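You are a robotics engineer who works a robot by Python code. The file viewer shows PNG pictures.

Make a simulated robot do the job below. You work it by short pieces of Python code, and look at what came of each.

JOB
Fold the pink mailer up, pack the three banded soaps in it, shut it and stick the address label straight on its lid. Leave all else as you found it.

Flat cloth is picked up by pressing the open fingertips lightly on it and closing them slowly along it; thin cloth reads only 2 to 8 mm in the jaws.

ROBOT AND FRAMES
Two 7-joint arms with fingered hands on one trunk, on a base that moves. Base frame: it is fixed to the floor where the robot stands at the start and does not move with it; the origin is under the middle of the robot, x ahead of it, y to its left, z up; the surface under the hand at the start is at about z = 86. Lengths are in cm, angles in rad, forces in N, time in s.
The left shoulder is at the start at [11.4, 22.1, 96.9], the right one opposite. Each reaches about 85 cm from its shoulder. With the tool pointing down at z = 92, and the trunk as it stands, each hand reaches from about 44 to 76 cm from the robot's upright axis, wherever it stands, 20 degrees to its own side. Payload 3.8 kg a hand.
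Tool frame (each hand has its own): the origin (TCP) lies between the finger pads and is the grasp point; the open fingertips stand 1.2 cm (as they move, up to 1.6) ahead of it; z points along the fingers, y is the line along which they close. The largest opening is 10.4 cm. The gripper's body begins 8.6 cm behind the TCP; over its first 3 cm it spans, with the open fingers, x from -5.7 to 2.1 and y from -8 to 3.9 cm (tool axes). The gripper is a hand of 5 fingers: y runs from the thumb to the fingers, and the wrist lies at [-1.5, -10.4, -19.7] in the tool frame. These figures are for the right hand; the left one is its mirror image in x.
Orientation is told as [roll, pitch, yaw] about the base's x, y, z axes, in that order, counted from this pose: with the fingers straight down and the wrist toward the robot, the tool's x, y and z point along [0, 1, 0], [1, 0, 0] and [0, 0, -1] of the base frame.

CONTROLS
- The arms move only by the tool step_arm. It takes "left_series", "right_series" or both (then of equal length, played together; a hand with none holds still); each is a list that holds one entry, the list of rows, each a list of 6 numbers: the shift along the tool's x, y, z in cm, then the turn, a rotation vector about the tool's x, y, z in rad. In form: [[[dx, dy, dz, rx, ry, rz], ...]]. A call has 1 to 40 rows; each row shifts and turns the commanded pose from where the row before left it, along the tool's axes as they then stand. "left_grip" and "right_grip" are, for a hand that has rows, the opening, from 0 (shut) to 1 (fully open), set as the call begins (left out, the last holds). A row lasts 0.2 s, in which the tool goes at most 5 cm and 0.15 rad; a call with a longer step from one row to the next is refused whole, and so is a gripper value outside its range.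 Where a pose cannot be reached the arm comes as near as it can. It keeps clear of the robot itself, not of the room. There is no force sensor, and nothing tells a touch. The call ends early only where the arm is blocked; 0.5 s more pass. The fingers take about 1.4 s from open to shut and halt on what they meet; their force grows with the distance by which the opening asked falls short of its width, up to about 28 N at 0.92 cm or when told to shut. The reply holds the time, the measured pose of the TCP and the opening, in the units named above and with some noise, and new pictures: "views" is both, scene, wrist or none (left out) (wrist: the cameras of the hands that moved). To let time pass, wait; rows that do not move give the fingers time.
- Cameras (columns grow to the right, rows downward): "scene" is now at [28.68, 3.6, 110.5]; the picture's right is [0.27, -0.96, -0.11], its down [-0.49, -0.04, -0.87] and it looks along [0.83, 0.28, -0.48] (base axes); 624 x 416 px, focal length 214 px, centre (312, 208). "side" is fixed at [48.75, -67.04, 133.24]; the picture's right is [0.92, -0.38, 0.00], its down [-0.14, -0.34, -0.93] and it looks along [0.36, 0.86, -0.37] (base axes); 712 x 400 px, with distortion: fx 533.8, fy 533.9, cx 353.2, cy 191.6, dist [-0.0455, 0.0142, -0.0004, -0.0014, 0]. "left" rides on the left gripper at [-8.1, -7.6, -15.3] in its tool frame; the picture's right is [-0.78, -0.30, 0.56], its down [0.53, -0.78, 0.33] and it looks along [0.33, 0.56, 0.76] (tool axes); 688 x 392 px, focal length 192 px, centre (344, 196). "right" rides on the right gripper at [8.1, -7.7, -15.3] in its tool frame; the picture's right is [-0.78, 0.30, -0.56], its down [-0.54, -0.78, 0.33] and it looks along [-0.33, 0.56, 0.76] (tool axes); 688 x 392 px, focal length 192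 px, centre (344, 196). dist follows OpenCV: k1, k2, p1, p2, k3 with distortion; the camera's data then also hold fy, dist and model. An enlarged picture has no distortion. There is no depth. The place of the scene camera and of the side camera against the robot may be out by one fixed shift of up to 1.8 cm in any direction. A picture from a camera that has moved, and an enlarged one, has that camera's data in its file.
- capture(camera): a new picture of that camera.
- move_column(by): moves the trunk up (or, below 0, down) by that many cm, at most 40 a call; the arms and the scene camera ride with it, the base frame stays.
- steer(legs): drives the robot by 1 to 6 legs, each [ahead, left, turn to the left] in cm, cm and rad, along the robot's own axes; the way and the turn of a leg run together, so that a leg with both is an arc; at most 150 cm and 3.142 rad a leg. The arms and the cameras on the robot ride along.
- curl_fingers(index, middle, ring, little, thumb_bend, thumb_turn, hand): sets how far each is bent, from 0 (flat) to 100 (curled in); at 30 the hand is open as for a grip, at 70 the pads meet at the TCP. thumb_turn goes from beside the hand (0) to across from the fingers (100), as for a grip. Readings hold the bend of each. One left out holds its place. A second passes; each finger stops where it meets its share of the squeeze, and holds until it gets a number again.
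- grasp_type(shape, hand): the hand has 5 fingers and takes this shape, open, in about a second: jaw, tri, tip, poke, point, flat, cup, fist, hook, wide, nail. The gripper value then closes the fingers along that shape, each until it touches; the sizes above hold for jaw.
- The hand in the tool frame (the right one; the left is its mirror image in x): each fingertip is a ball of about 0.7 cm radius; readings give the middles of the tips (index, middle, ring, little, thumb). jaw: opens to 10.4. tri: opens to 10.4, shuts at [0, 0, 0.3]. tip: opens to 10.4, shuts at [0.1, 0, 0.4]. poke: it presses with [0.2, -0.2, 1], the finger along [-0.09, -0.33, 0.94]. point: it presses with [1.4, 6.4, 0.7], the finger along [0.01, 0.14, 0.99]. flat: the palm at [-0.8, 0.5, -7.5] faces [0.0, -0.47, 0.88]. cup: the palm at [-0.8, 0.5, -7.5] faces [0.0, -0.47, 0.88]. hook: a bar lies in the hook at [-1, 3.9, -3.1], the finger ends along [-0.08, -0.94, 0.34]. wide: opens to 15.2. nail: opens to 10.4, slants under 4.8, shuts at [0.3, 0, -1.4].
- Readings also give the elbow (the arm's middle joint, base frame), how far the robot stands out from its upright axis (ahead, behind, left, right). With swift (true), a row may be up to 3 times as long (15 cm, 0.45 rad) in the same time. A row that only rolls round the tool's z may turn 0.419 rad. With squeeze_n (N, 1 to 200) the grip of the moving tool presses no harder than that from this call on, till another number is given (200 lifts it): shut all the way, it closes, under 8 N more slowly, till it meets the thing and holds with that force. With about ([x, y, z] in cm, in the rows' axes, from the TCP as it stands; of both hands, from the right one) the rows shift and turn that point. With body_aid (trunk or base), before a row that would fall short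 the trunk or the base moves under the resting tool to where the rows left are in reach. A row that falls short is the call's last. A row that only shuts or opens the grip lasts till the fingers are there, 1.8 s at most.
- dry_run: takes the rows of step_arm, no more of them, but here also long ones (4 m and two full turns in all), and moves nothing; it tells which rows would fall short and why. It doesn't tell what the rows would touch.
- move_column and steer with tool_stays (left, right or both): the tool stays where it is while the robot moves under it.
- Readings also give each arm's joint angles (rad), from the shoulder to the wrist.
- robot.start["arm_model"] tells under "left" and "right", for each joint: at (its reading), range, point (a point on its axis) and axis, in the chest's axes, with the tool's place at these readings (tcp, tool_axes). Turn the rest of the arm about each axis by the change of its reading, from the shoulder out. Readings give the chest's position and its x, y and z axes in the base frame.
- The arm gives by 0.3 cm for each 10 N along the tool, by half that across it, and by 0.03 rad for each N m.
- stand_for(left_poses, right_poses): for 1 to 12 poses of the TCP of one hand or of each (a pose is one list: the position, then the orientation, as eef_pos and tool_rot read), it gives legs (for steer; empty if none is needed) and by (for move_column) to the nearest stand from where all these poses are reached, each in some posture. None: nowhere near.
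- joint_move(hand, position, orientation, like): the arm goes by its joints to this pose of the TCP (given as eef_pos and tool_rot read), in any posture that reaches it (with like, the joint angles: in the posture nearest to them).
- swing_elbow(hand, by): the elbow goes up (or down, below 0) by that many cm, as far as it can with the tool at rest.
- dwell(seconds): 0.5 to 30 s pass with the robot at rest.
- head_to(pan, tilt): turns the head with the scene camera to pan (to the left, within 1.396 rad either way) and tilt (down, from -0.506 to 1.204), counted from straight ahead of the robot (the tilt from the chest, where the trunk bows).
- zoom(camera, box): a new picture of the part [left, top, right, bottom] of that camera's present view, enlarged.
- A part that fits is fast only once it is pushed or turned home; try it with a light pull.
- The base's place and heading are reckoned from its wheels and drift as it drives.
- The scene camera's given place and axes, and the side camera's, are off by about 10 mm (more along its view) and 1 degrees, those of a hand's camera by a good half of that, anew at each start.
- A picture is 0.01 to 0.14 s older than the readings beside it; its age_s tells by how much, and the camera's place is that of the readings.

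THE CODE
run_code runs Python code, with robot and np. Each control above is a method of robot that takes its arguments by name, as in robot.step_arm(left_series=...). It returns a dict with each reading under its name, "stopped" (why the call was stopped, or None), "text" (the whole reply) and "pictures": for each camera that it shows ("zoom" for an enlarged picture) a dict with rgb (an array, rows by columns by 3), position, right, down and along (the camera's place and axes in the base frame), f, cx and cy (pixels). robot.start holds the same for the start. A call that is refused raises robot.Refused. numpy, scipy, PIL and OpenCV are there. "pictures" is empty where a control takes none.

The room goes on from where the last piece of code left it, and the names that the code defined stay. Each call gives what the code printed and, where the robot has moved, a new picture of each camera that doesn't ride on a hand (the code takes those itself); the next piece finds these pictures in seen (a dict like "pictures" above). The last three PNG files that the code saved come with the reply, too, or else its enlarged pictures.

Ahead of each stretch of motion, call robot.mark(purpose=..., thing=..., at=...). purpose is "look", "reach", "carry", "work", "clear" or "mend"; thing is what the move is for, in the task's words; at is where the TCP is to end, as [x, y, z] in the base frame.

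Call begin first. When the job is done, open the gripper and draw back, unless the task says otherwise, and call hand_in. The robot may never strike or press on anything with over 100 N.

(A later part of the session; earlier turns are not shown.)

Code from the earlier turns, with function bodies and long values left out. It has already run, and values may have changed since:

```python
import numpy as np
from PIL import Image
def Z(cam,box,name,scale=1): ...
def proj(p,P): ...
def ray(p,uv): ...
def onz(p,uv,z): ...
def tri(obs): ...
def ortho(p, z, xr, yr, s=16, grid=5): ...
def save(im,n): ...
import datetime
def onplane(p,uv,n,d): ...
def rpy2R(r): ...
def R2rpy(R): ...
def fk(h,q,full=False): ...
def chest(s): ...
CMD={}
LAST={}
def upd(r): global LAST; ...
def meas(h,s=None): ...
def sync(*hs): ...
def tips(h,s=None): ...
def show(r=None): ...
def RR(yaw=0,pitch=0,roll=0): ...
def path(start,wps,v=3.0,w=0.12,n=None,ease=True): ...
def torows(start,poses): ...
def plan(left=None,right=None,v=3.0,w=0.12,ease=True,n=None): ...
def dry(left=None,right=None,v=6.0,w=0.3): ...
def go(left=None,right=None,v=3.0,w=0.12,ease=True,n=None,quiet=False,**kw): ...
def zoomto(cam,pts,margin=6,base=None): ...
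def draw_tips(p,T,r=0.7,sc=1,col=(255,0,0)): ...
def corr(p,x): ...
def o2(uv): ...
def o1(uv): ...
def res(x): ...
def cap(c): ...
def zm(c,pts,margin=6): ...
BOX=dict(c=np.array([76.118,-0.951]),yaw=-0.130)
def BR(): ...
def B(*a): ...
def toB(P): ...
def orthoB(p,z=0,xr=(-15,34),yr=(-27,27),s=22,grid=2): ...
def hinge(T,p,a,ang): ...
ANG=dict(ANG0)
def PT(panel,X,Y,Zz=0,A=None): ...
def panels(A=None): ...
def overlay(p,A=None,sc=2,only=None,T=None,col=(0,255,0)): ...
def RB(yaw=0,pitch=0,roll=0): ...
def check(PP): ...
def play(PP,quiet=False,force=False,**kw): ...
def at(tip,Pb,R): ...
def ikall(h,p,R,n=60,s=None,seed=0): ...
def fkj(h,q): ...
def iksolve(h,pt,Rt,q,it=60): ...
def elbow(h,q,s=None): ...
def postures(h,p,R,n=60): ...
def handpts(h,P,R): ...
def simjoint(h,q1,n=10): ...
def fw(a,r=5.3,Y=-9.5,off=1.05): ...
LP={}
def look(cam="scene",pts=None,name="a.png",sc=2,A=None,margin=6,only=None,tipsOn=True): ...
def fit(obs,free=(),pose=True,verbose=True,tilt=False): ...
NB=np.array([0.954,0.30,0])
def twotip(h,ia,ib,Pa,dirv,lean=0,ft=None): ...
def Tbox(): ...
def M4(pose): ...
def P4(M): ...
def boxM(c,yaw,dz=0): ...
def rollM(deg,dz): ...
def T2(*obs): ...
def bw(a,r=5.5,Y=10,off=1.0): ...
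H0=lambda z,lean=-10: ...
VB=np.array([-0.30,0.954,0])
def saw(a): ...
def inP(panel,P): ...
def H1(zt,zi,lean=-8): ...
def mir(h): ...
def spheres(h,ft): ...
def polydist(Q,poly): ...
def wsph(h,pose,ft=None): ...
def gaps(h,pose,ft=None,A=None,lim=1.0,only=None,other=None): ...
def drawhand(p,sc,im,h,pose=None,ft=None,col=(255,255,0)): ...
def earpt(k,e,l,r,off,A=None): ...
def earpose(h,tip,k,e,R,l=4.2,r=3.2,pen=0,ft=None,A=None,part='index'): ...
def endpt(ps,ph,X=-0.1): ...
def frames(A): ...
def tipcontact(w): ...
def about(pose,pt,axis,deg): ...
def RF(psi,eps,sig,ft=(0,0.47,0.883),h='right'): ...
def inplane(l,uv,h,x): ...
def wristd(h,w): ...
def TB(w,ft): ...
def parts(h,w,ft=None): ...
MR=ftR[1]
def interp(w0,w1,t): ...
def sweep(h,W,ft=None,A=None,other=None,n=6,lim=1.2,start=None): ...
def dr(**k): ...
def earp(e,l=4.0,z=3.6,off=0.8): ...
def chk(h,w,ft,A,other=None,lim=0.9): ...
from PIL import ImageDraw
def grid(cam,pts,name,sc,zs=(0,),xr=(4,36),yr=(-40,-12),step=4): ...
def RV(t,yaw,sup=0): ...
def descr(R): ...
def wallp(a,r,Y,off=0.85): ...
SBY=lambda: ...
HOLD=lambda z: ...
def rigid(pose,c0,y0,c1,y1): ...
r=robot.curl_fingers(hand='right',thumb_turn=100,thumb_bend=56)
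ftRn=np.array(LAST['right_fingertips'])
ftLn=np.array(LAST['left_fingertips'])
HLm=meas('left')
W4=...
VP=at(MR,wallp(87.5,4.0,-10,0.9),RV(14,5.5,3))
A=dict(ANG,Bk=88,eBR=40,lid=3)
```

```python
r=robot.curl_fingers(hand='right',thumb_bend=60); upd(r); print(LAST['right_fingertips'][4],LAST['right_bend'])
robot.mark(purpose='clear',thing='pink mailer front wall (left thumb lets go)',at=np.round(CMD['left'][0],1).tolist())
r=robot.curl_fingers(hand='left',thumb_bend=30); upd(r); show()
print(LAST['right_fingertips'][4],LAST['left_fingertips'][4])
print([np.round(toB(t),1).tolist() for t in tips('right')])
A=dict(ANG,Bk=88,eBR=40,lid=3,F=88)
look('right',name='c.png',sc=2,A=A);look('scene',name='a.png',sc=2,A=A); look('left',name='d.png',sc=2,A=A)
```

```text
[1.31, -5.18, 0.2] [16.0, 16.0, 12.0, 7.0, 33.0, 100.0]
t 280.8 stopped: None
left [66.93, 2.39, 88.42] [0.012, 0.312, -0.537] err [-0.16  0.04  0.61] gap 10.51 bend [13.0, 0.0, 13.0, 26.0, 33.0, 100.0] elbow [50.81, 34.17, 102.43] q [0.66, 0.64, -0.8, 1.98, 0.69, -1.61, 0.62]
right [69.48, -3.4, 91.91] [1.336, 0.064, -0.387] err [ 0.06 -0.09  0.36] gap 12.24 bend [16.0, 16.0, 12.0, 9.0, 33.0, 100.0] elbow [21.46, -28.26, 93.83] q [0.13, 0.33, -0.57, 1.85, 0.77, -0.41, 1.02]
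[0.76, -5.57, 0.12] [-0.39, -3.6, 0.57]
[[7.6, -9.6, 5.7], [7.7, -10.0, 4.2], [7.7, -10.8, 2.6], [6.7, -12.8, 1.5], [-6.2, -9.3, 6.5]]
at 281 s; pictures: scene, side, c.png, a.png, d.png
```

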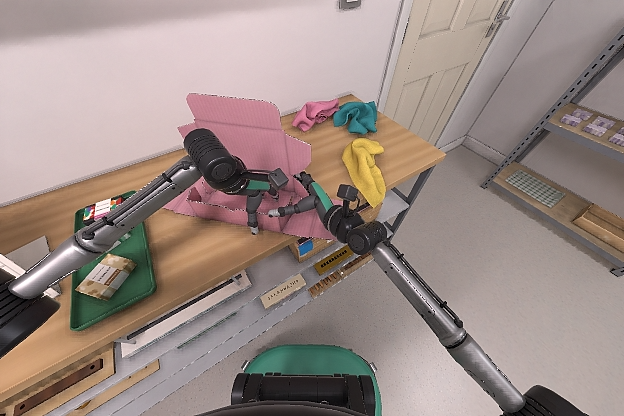

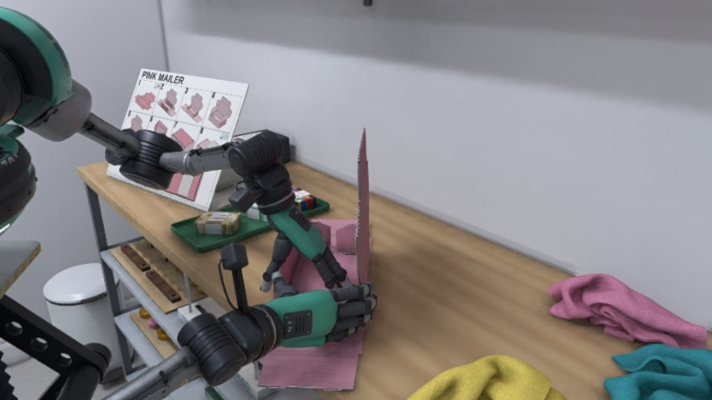

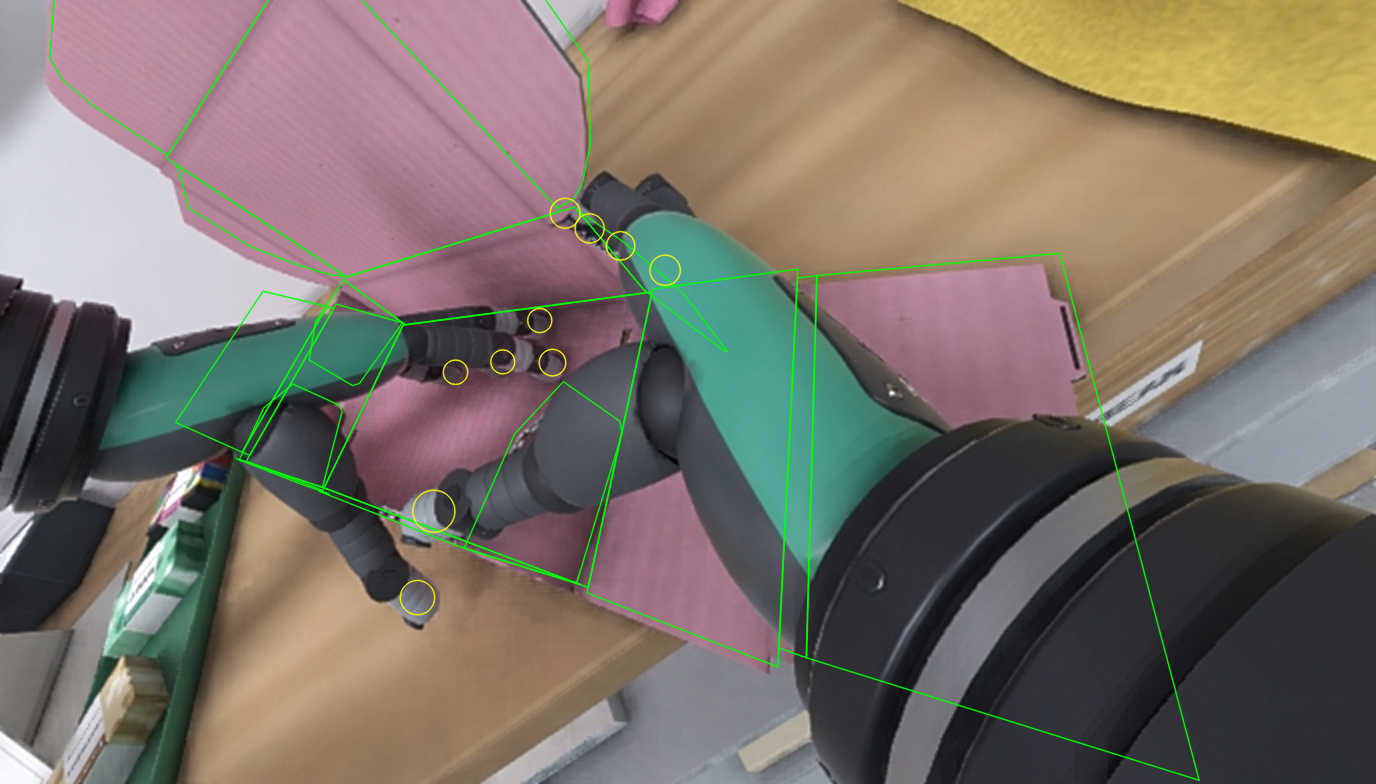

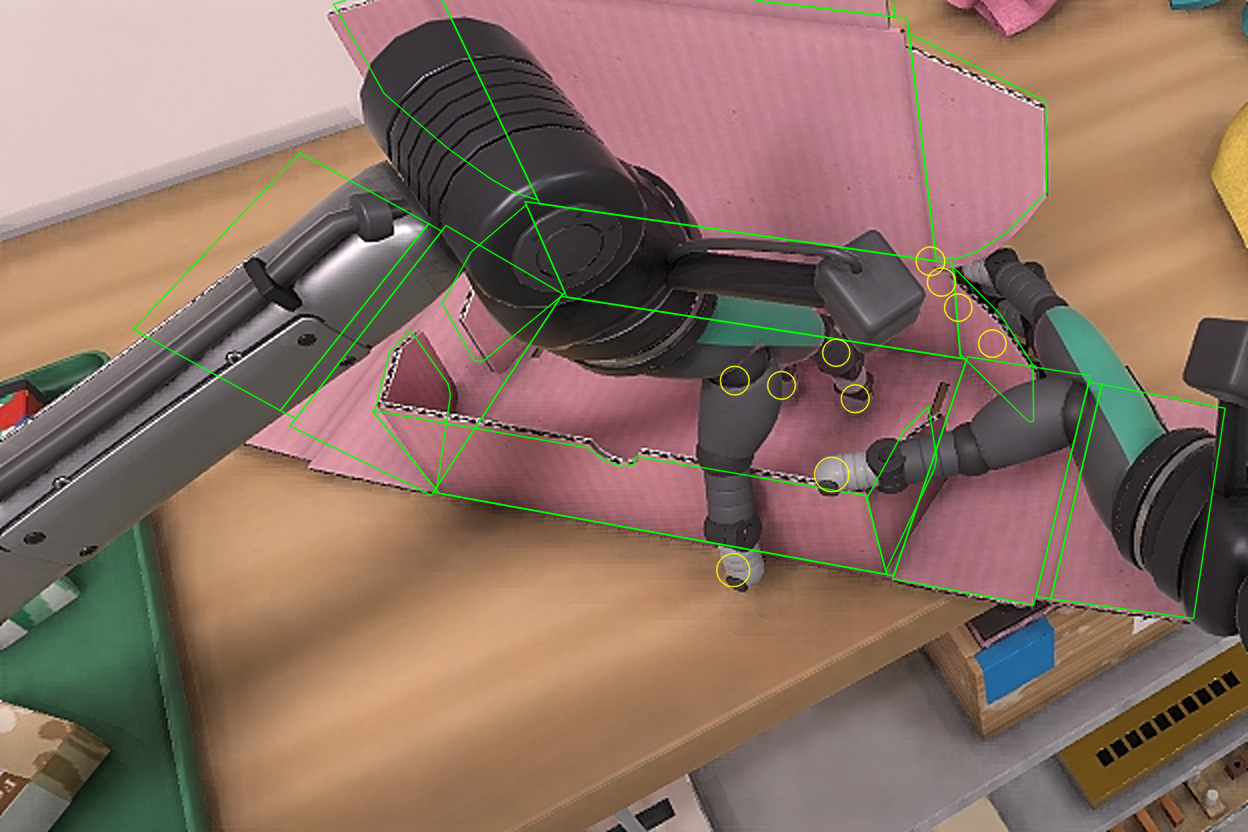

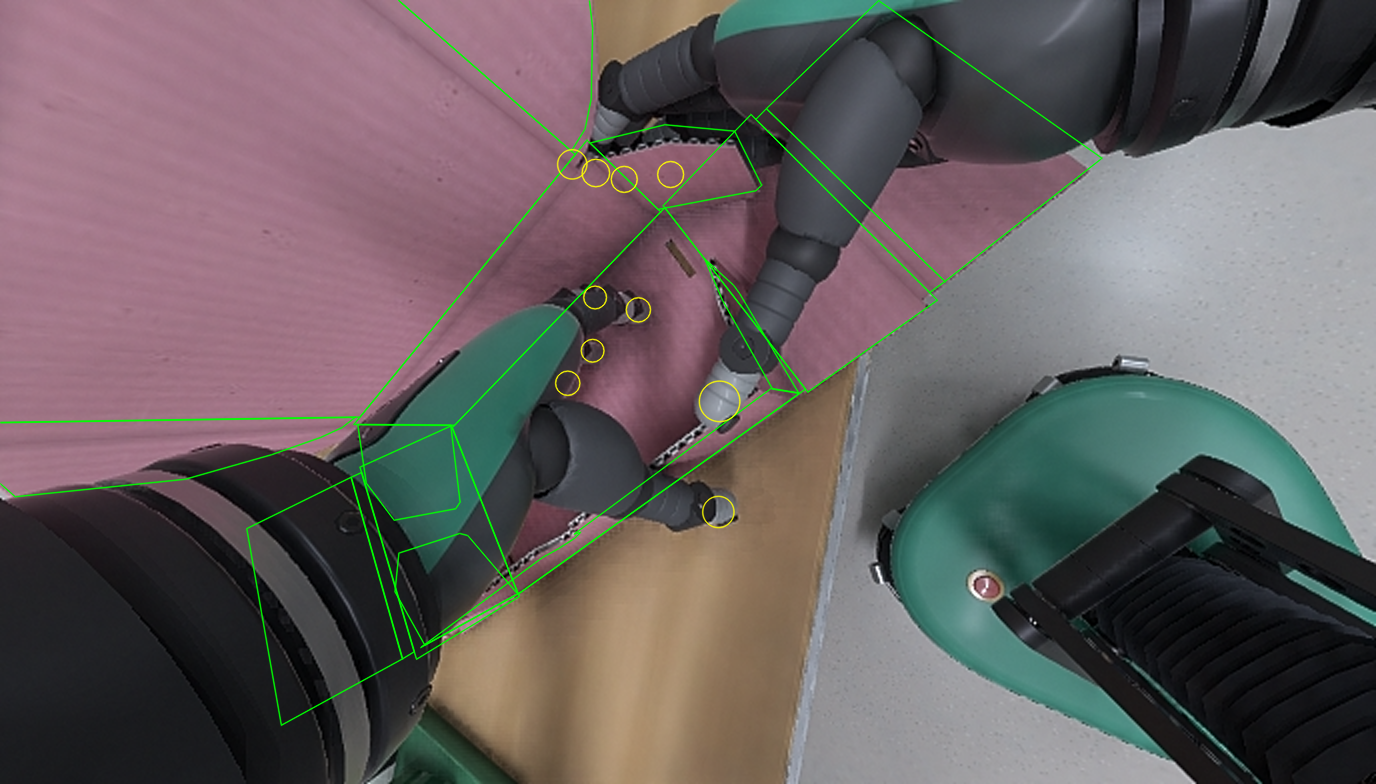

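```python
r=robot.capture(camera='side'); print({k:r[k] for k in r if 'fingertips' in k or 'bend' in k or k=='time'})
look('side',pts=[B(-12,26,0),B(10,26,8),B(-12,-12,0),B(10,-12,8)],name='b.png',sc=2,A=dict(ANG,Bk=89,eBR=42,lid=4,F=90,oL=13,eFL=72))
look('scene',pts=[B(-10,27,0),B(8,27,8),B(-10,5,0),B(8,5,8)],name='a.png',sc=2,A=dict(ANG,Bk=89,eBR=42,lid=4,F=90,oL=13,eFL=72))
```

```text
{}
at 281 s; pictures: b.png, a.png
```

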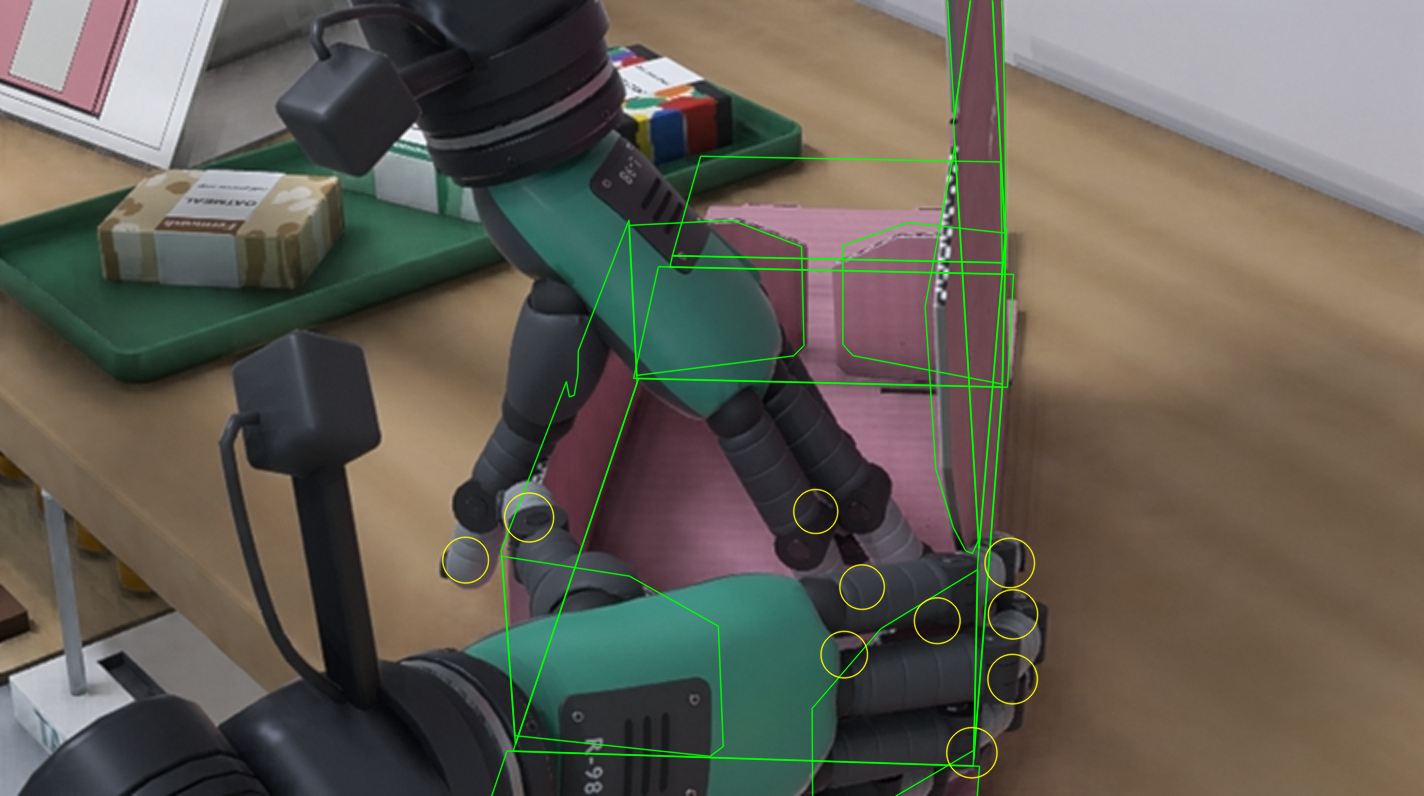

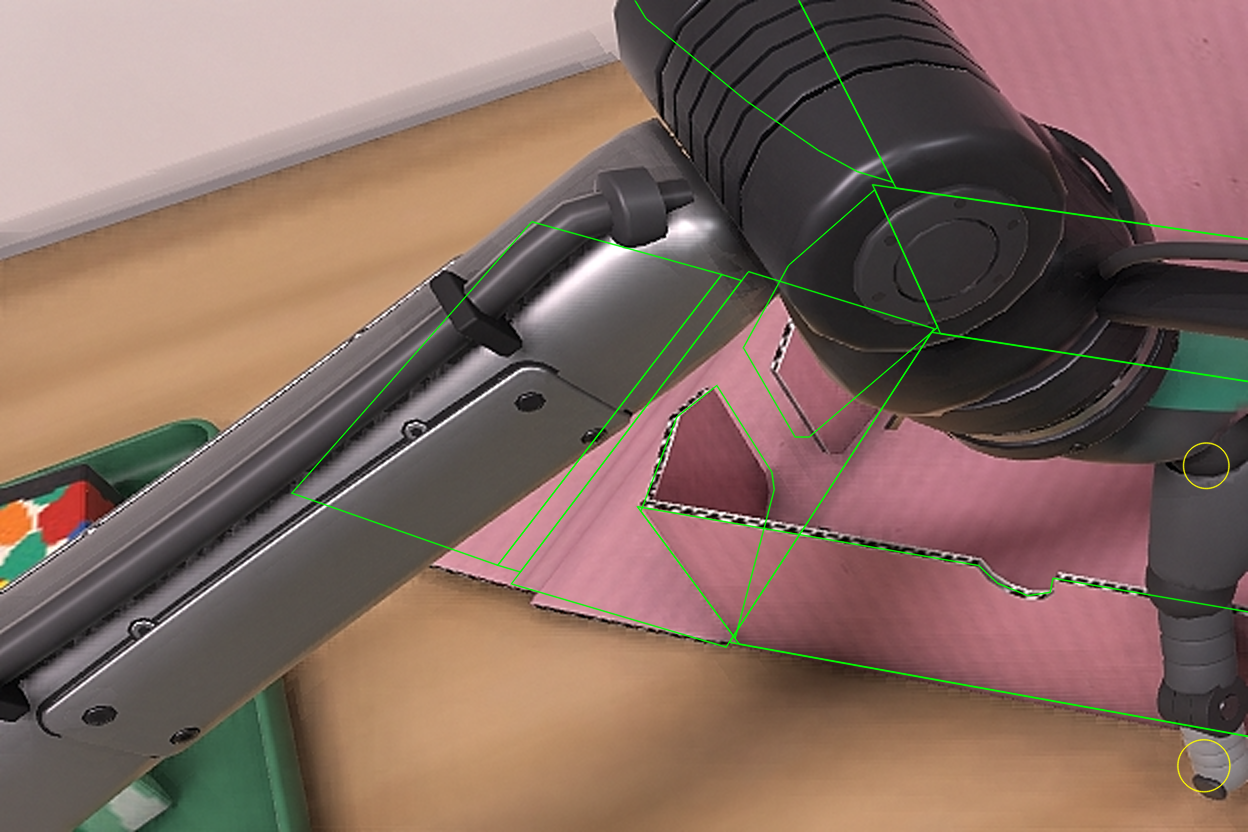

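```python
r=robot.curl_fingers(hand='left',thumb_bend=10,thumb_turn=100); upd(r); show()
print(LAST['right_fingertips'][4],LAST['left_fingertips'][4])
print([np.round(toB(t),1).tolist() for t in tips('right')])
ANG.update(Bk=89,eBR=42,lid=4,F=90,oL=3,eFL=72,eBL=82,eFR=80)
look('side',pts=[B(-12,26,0),B(10,26,8),B(-12,-12,0),B(10,-12,8)],name='b.png',sc=2)
look('scene',name='a.png',sc=2); look('left',name='d.png',sc=2)
```

```text
t 282.3 stopped: None
left [67.0, 2.44, 88.39] [0.016, 0.31, -0.535] err [-0.09  0.09  0.58] gap 11.91 bend [14.0, 0.0, 14.0, 26.0, 33.0, 96.0] elbow [50.8, 34.56, 102.34] q [0.67, 0.64, -0.8, 1.98, 0.69, -1.61, 0.62]
right [69.49, -3.43, 91.9] [1.335, 0.058, -0.387] err [ 0.07 -0.12  0.35] gap 12.17 bend [16.0, 16.0, 12.0, 9.0, 33.0, 100.0] elbow [21.46, -28.26, 93.83] q [0.13, 0.34, -0.57, 1.85, 0.77, -0.4, 1.02]
[0.87, -5.59, 0.12] [-1.56, -5.13, 0.33]
[[7.5, -9.6, 5.8], [7.7, -10.1, 4.3], [7.8, -10.8, 2.6], [6.7, -12.8, 1.5], [-6.2, -9.3, 6.6]]
at 282 s; pictures: scene, side, b.png, a.png, d.png
```

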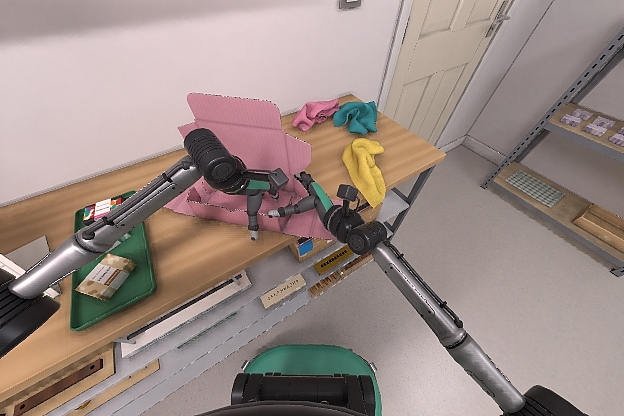

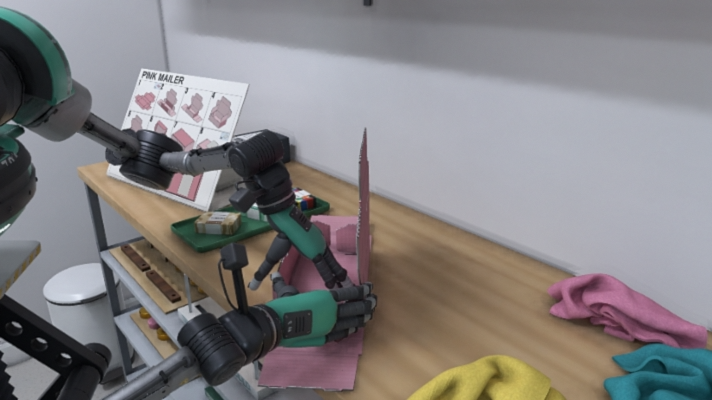

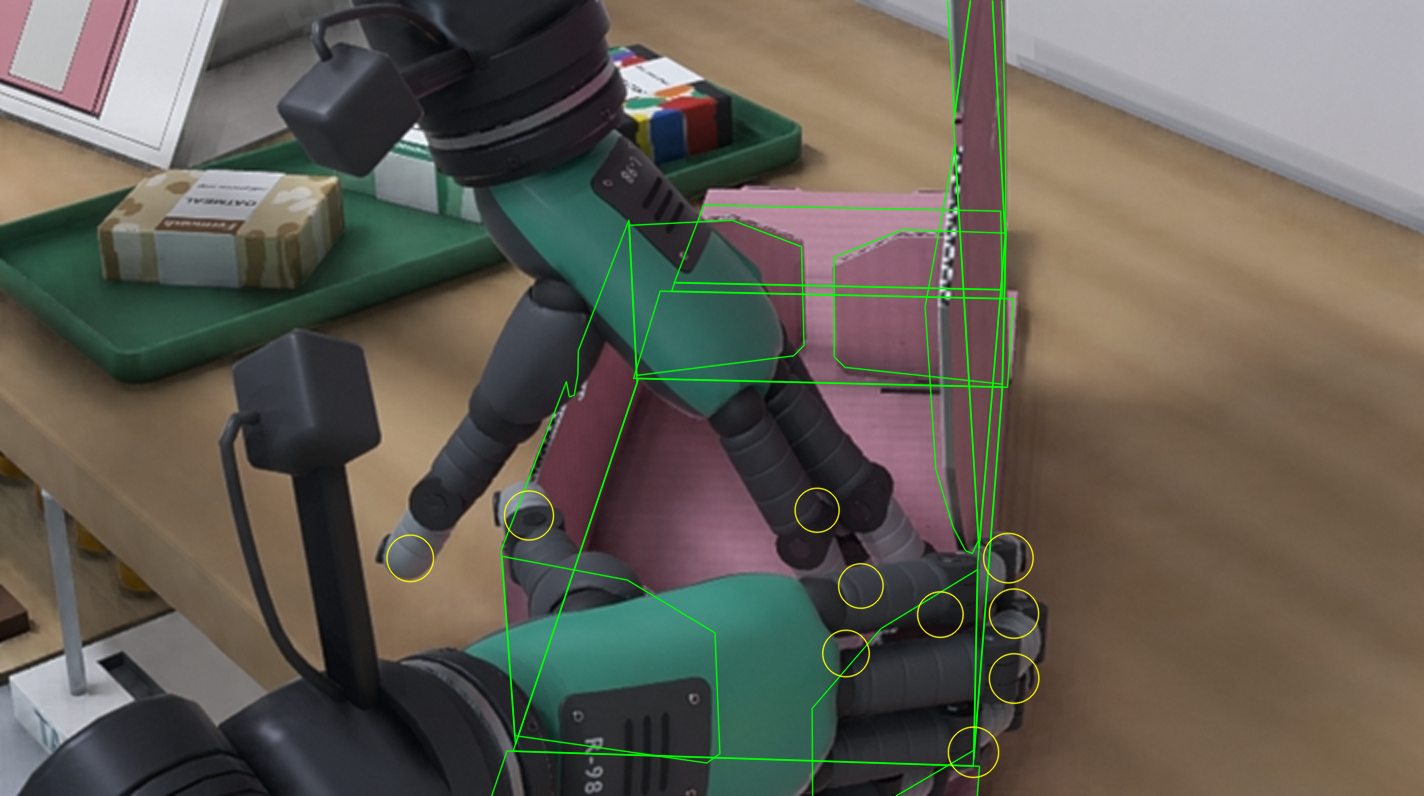

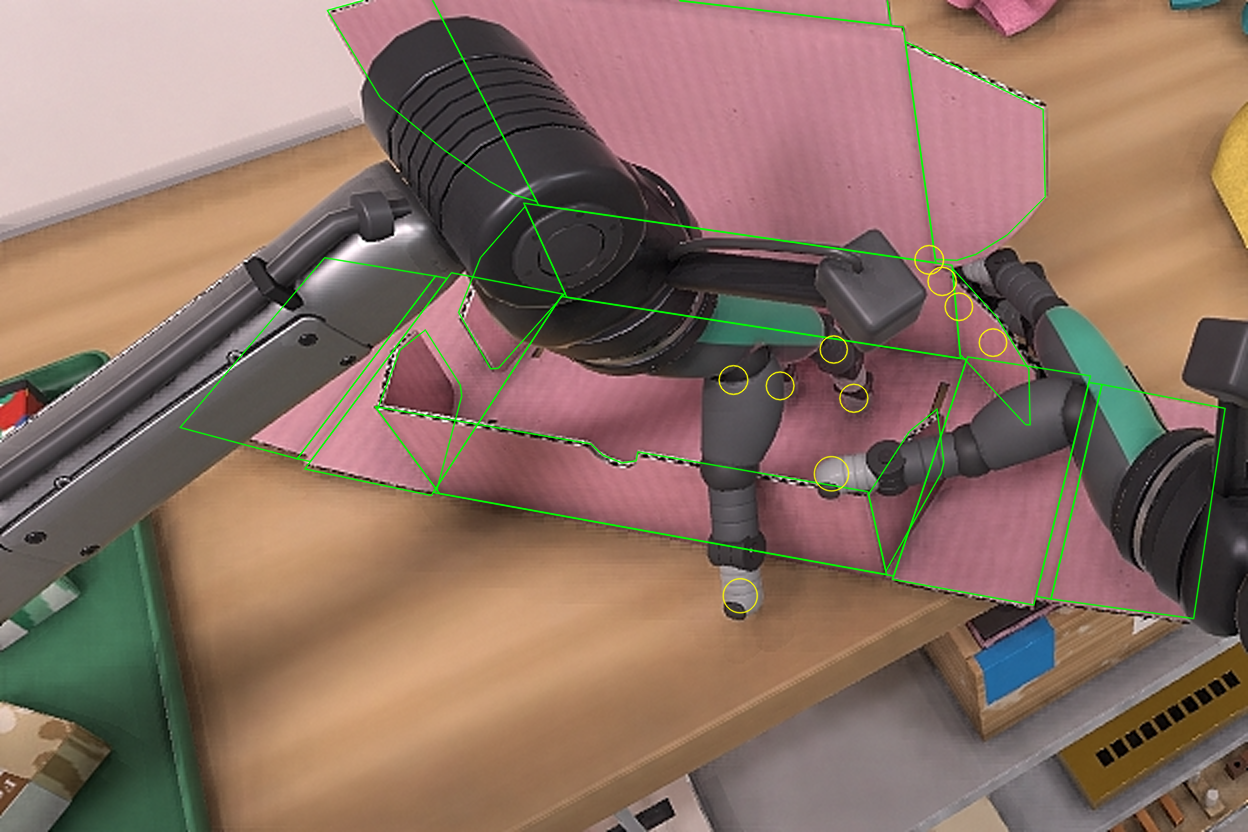

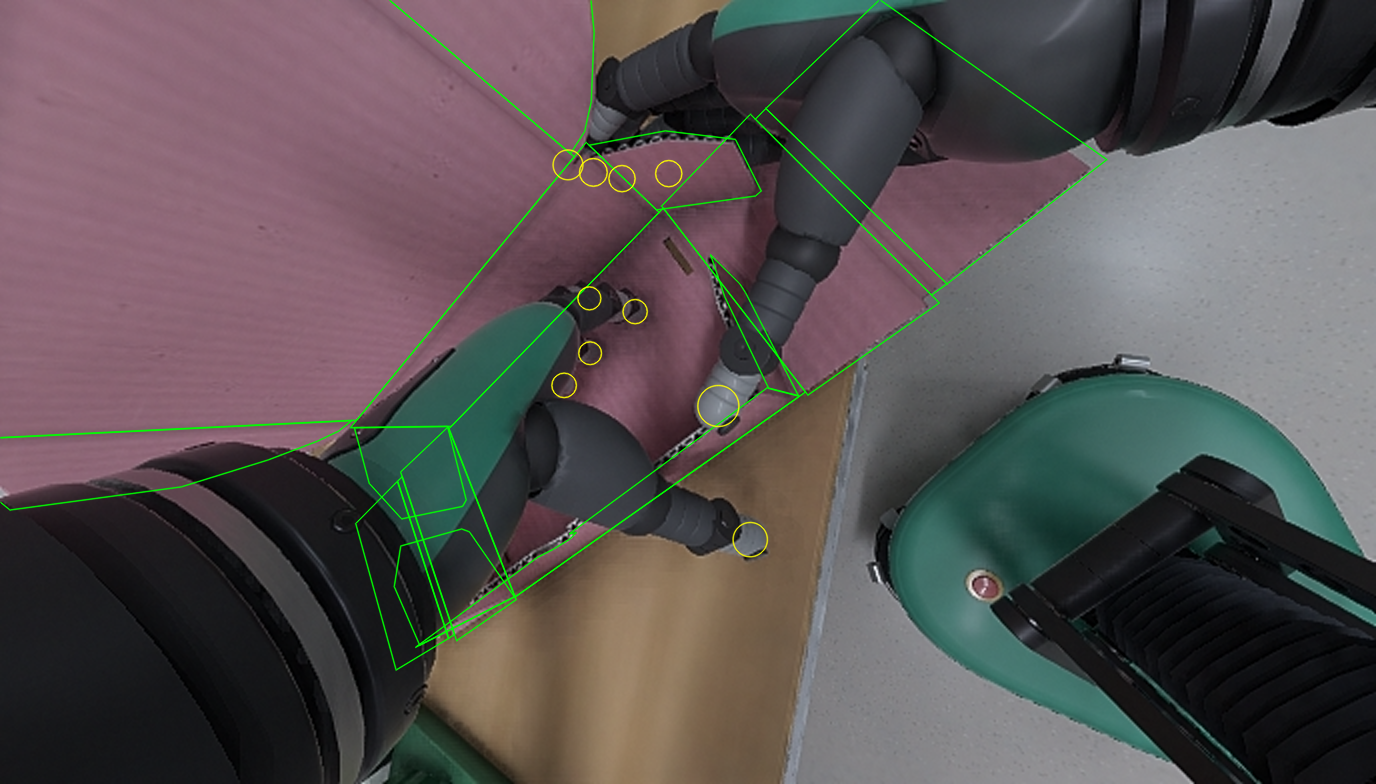

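```python
robot.mark(purpose='clear',thing='pink mailer floor (left hand lets go)',at=np.round(CMD['left'][0]+[0,0,4],1).tolist())
go(left=[(CMD['left'][0]+np.array([0,0,1.2]),CMD['left'][1]),(CMD['left'][0]+np.array([0,0,4.0]),CMD['left'][1])],v=0.8)
print(LAST['right_fingertips'][4],LAST['left_fingertips'][4])
print([np.round(toB(t),1).tolist() for t in tips('right')])
ANG.update(oL=6)
look('side',pts=[B(-12,26,0),B(10,26,8),B(-12,-12,0),B(10,-12,8)],name='b.png',sc=2)
look('scene',name='a.png',sc=2)
```

```text
t 284.2 stopped: None
left [66.7, 2.65, 91.66] [0.003, 0.349, -0.536] err [-0.39  0.3  -0.15] gap 13.8 bend [14.0, 0.0, 14.0, 26.0, 20.0, 99.0] elbow [51.78, 33.61, 103.49] q [0.72, 0.62, -0.76, 2.0, 0.76, -1.72, 0.63]
right [69.57, -3.63, 92.23] [1.341, 0.063, -0.385] err [ 0.15 -0.32  0.68] gap 11.87 bend [19.0, 16.0, 12.0, 9.0, 33.0, 100.0] elbow [21.79, -28.44, 94.33] q [0.14, 0.34, -0.57, 1.85, 0.78, -0.41, 1.02]
[0.68, -5.59, 0.08] [-0.41, -7.04, -0.3]
[[7.3, -9.6, 6.1], [7.9, -10.2, 4.6], [7.9, -10.9, 2.9], [6.8, -12.8, 1.8], [-6.0, -9.6, 6.8]]
at 285 s; pictures: scene, side, b.png, a.png
```

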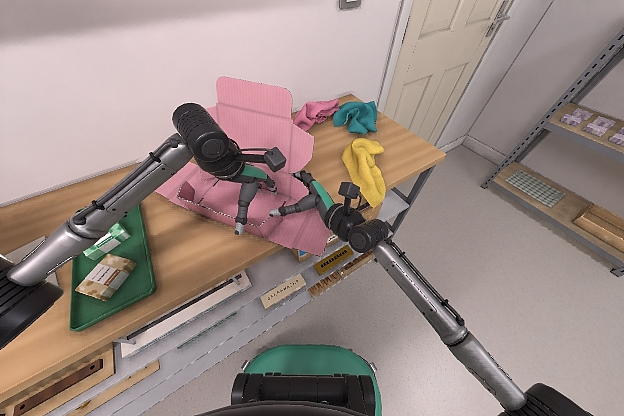

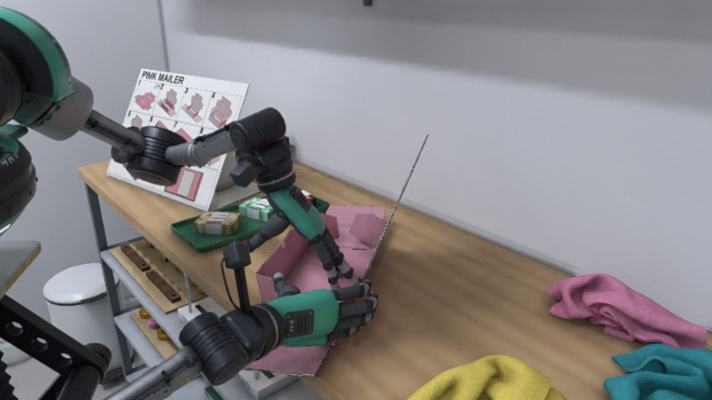

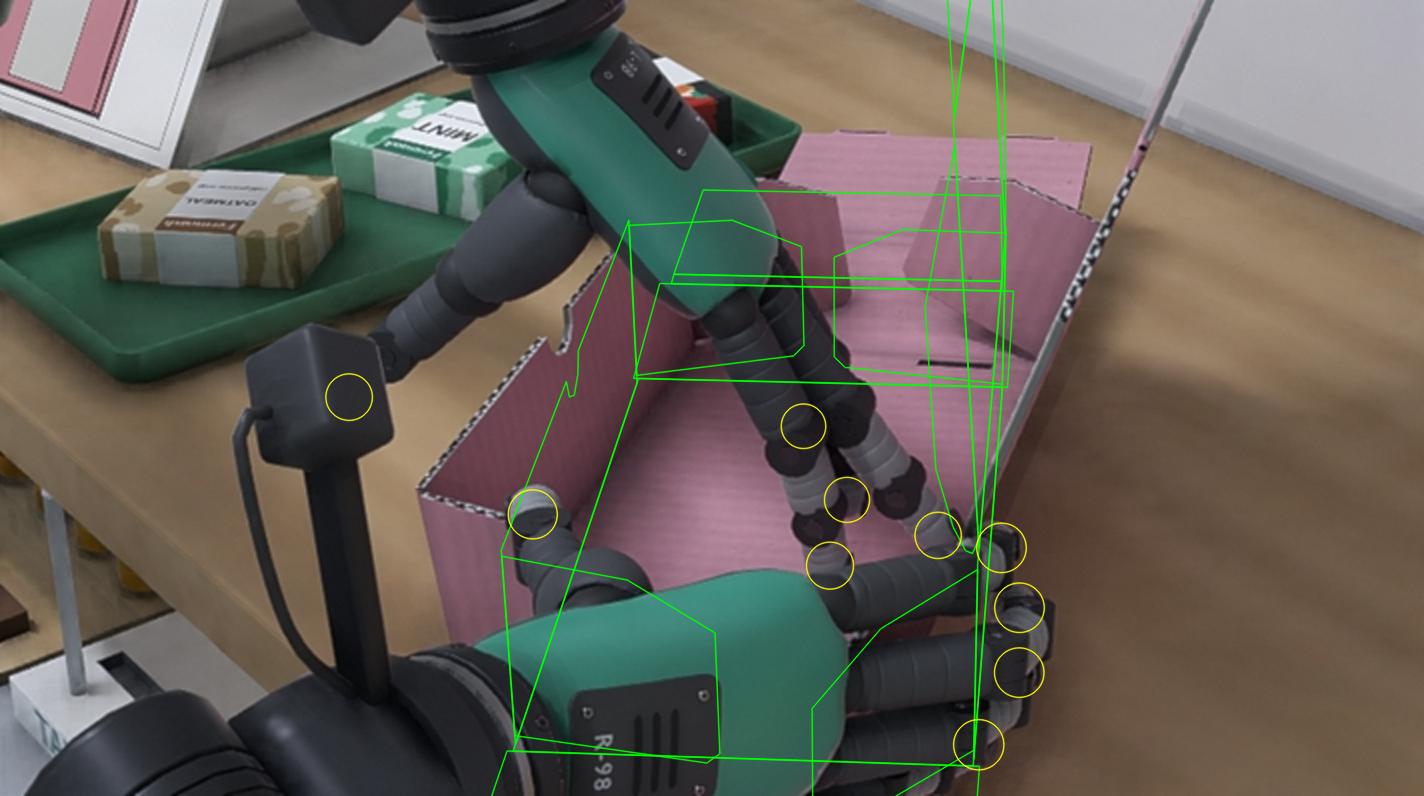

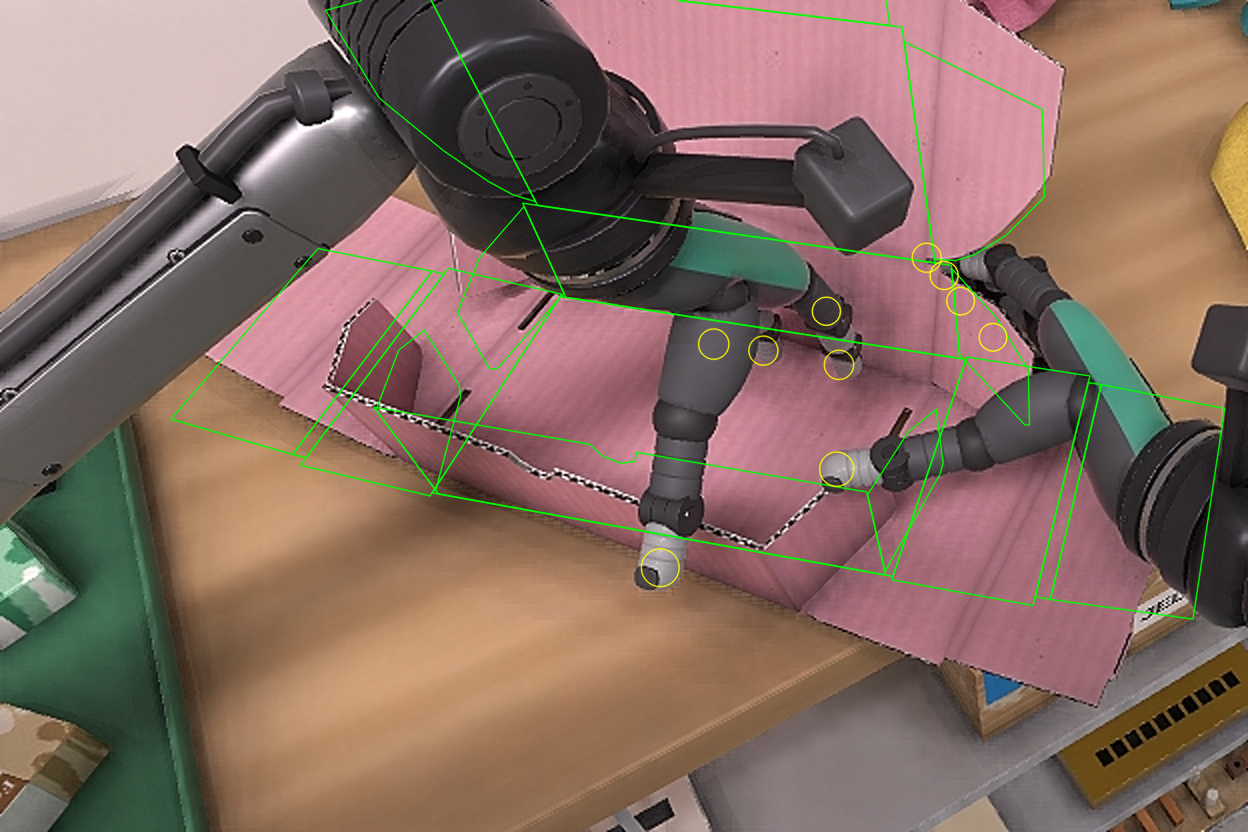

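```python
print(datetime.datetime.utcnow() if hasattr(datetime,'datetime') else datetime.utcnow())
print(LAST['chest position'],LAST['stands out'],LAST['robot x, y, heading'])
ps_=cap('scene'); pd_=cap('side')
for p,n in ((ps_,'a.png'),(pd_,'b.png')):
    im=Image.fromarray(p['rgb']).resize((p['rgb'].shape[1]*2,p['rgb'].shape[0]*2),Image.LANCZOS); d=ImageDraw.Draw(im)
    for nb in range(60,111,10):
        for vb in range(-70,51,10):
            P=np.r_[nb*np.array(NB[:2])+vb*np.array(VB[:2]),86.15]
            u=np.array(proj(p,P)).ravel()[:2]*2
            if 0<u[0]<im.size[0] and 0<u[1]<im.size[1]:
                d.ellipse([u[0]-2,u[1]-2,u[0]+2,u[1]+2],fill=(0,0,255)); d.text((u[0]+3,u[1]),f"{nb},{vb}",fill=(0,0,255))
    im.save(n); LP[n[0]]=(p,2)
```

```text
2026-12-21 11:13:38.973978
[21.7, 2.95, 122.15] [56.2, 37.4, 45.1, 37.6] [23.0, 2.97, -0.271]
at 285 s; pictures: a.png, b.png
```

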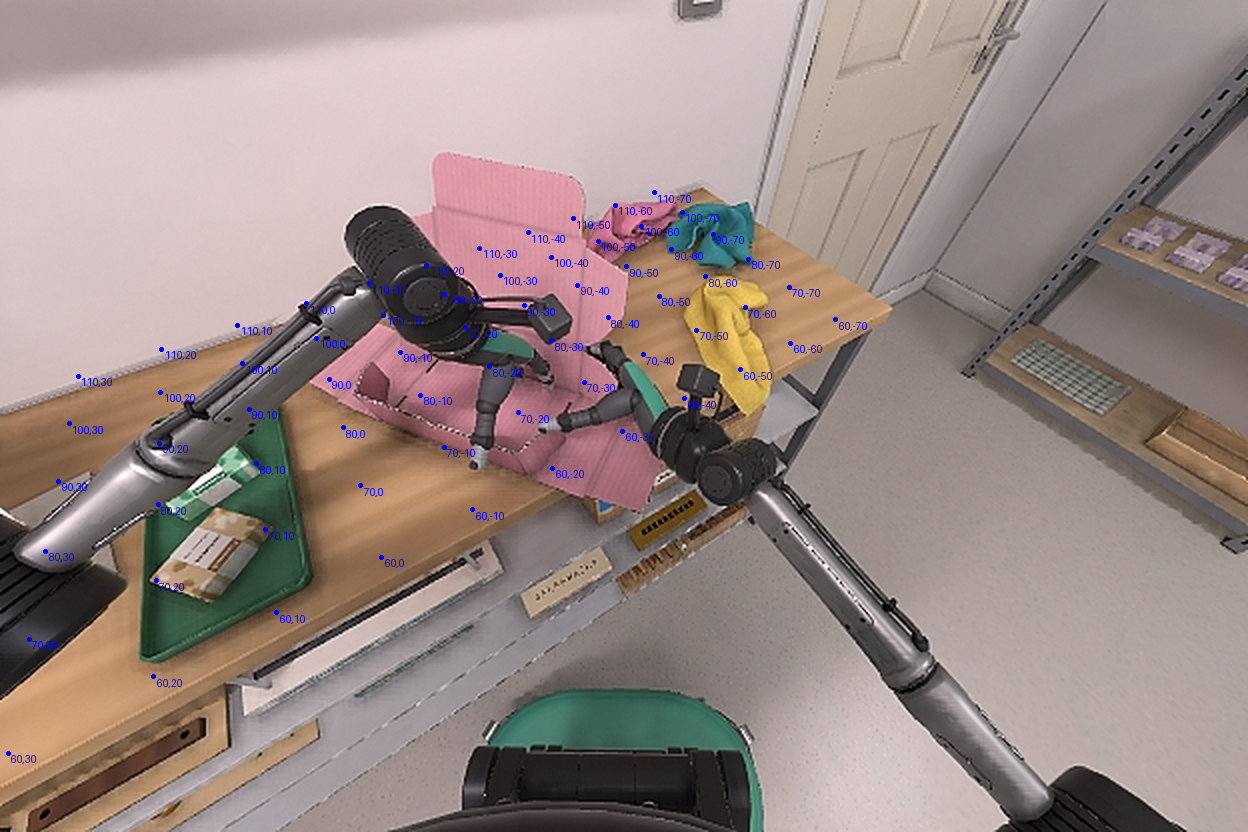

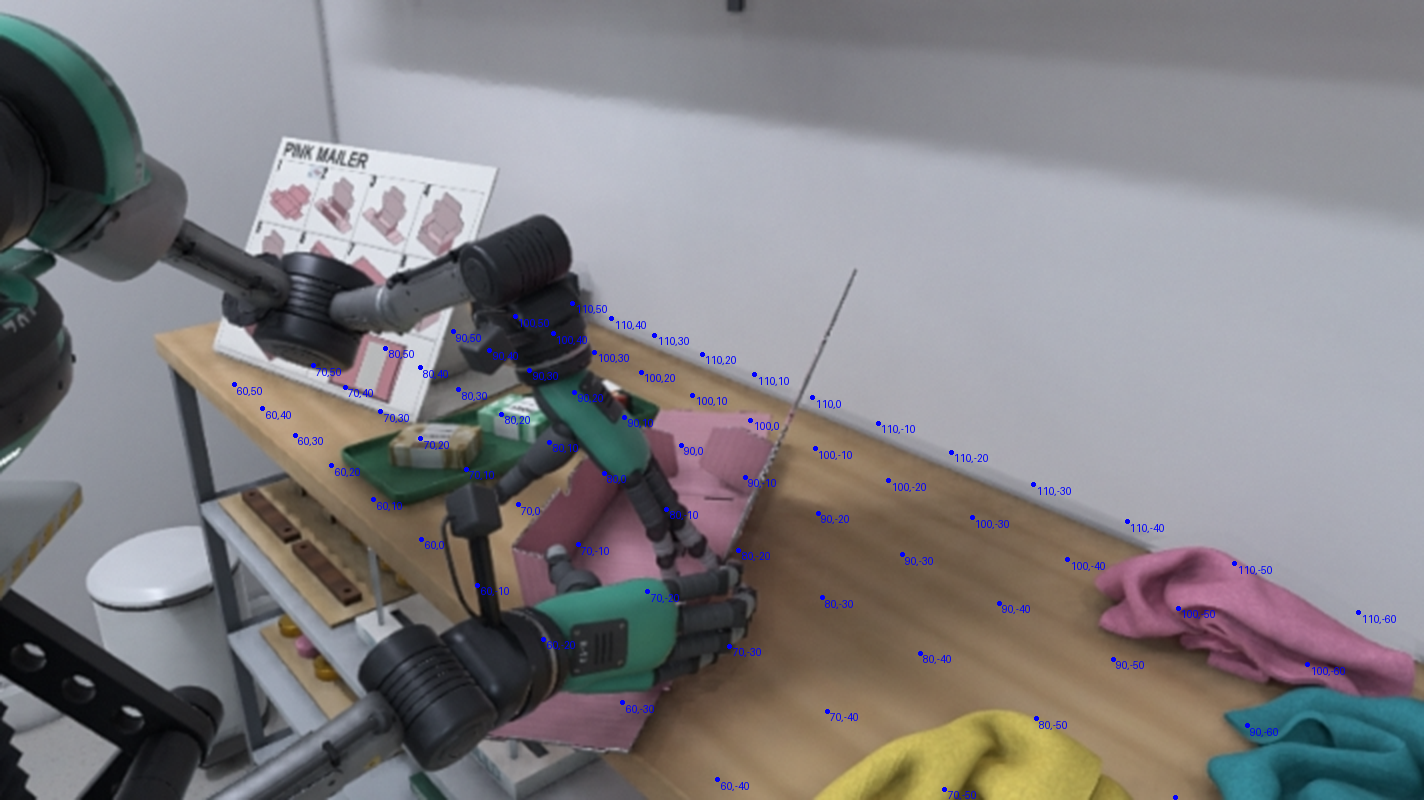

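```python
BOX['c']=np.array([74.3,6.3]); BOX['yaw']=-0.66
ANG.update(F=80,Bk=68,lid=-2,oL=14,eFL=68,eBL=72,eFR=70,eBR=30,wR=3)
look('side',name='b.png',sc=2); look('scene',name='a.png',sc=2)
print(robot.start['chest position'],robot.start['chest axes'],LAST['chest axes'],robot.start['stands out'])
for j in robot.start['arm_model']['right']['joints'] if 'joints' in robot.start['arm_model']['right'] else robot.start['arm_model']['right']: print(j)
```

```text
[7.82, 0.0, 98.32] [[0.9295, 0.0, -0.3689], [0.0, 1.0, -0.0001], [0.3689, 0.0001, 0.9295]] [[0.9612, -0.2665, -0.0716], [0.2672, 0.9636, 0.0007], [0.0688, -0.0198, 0.9974]] [67.7, 31.6, 57.6, 32.6]
at
range
point
axis
slides
tcp
tool_axes
at 285 s; pictures: b.png, a.png
```

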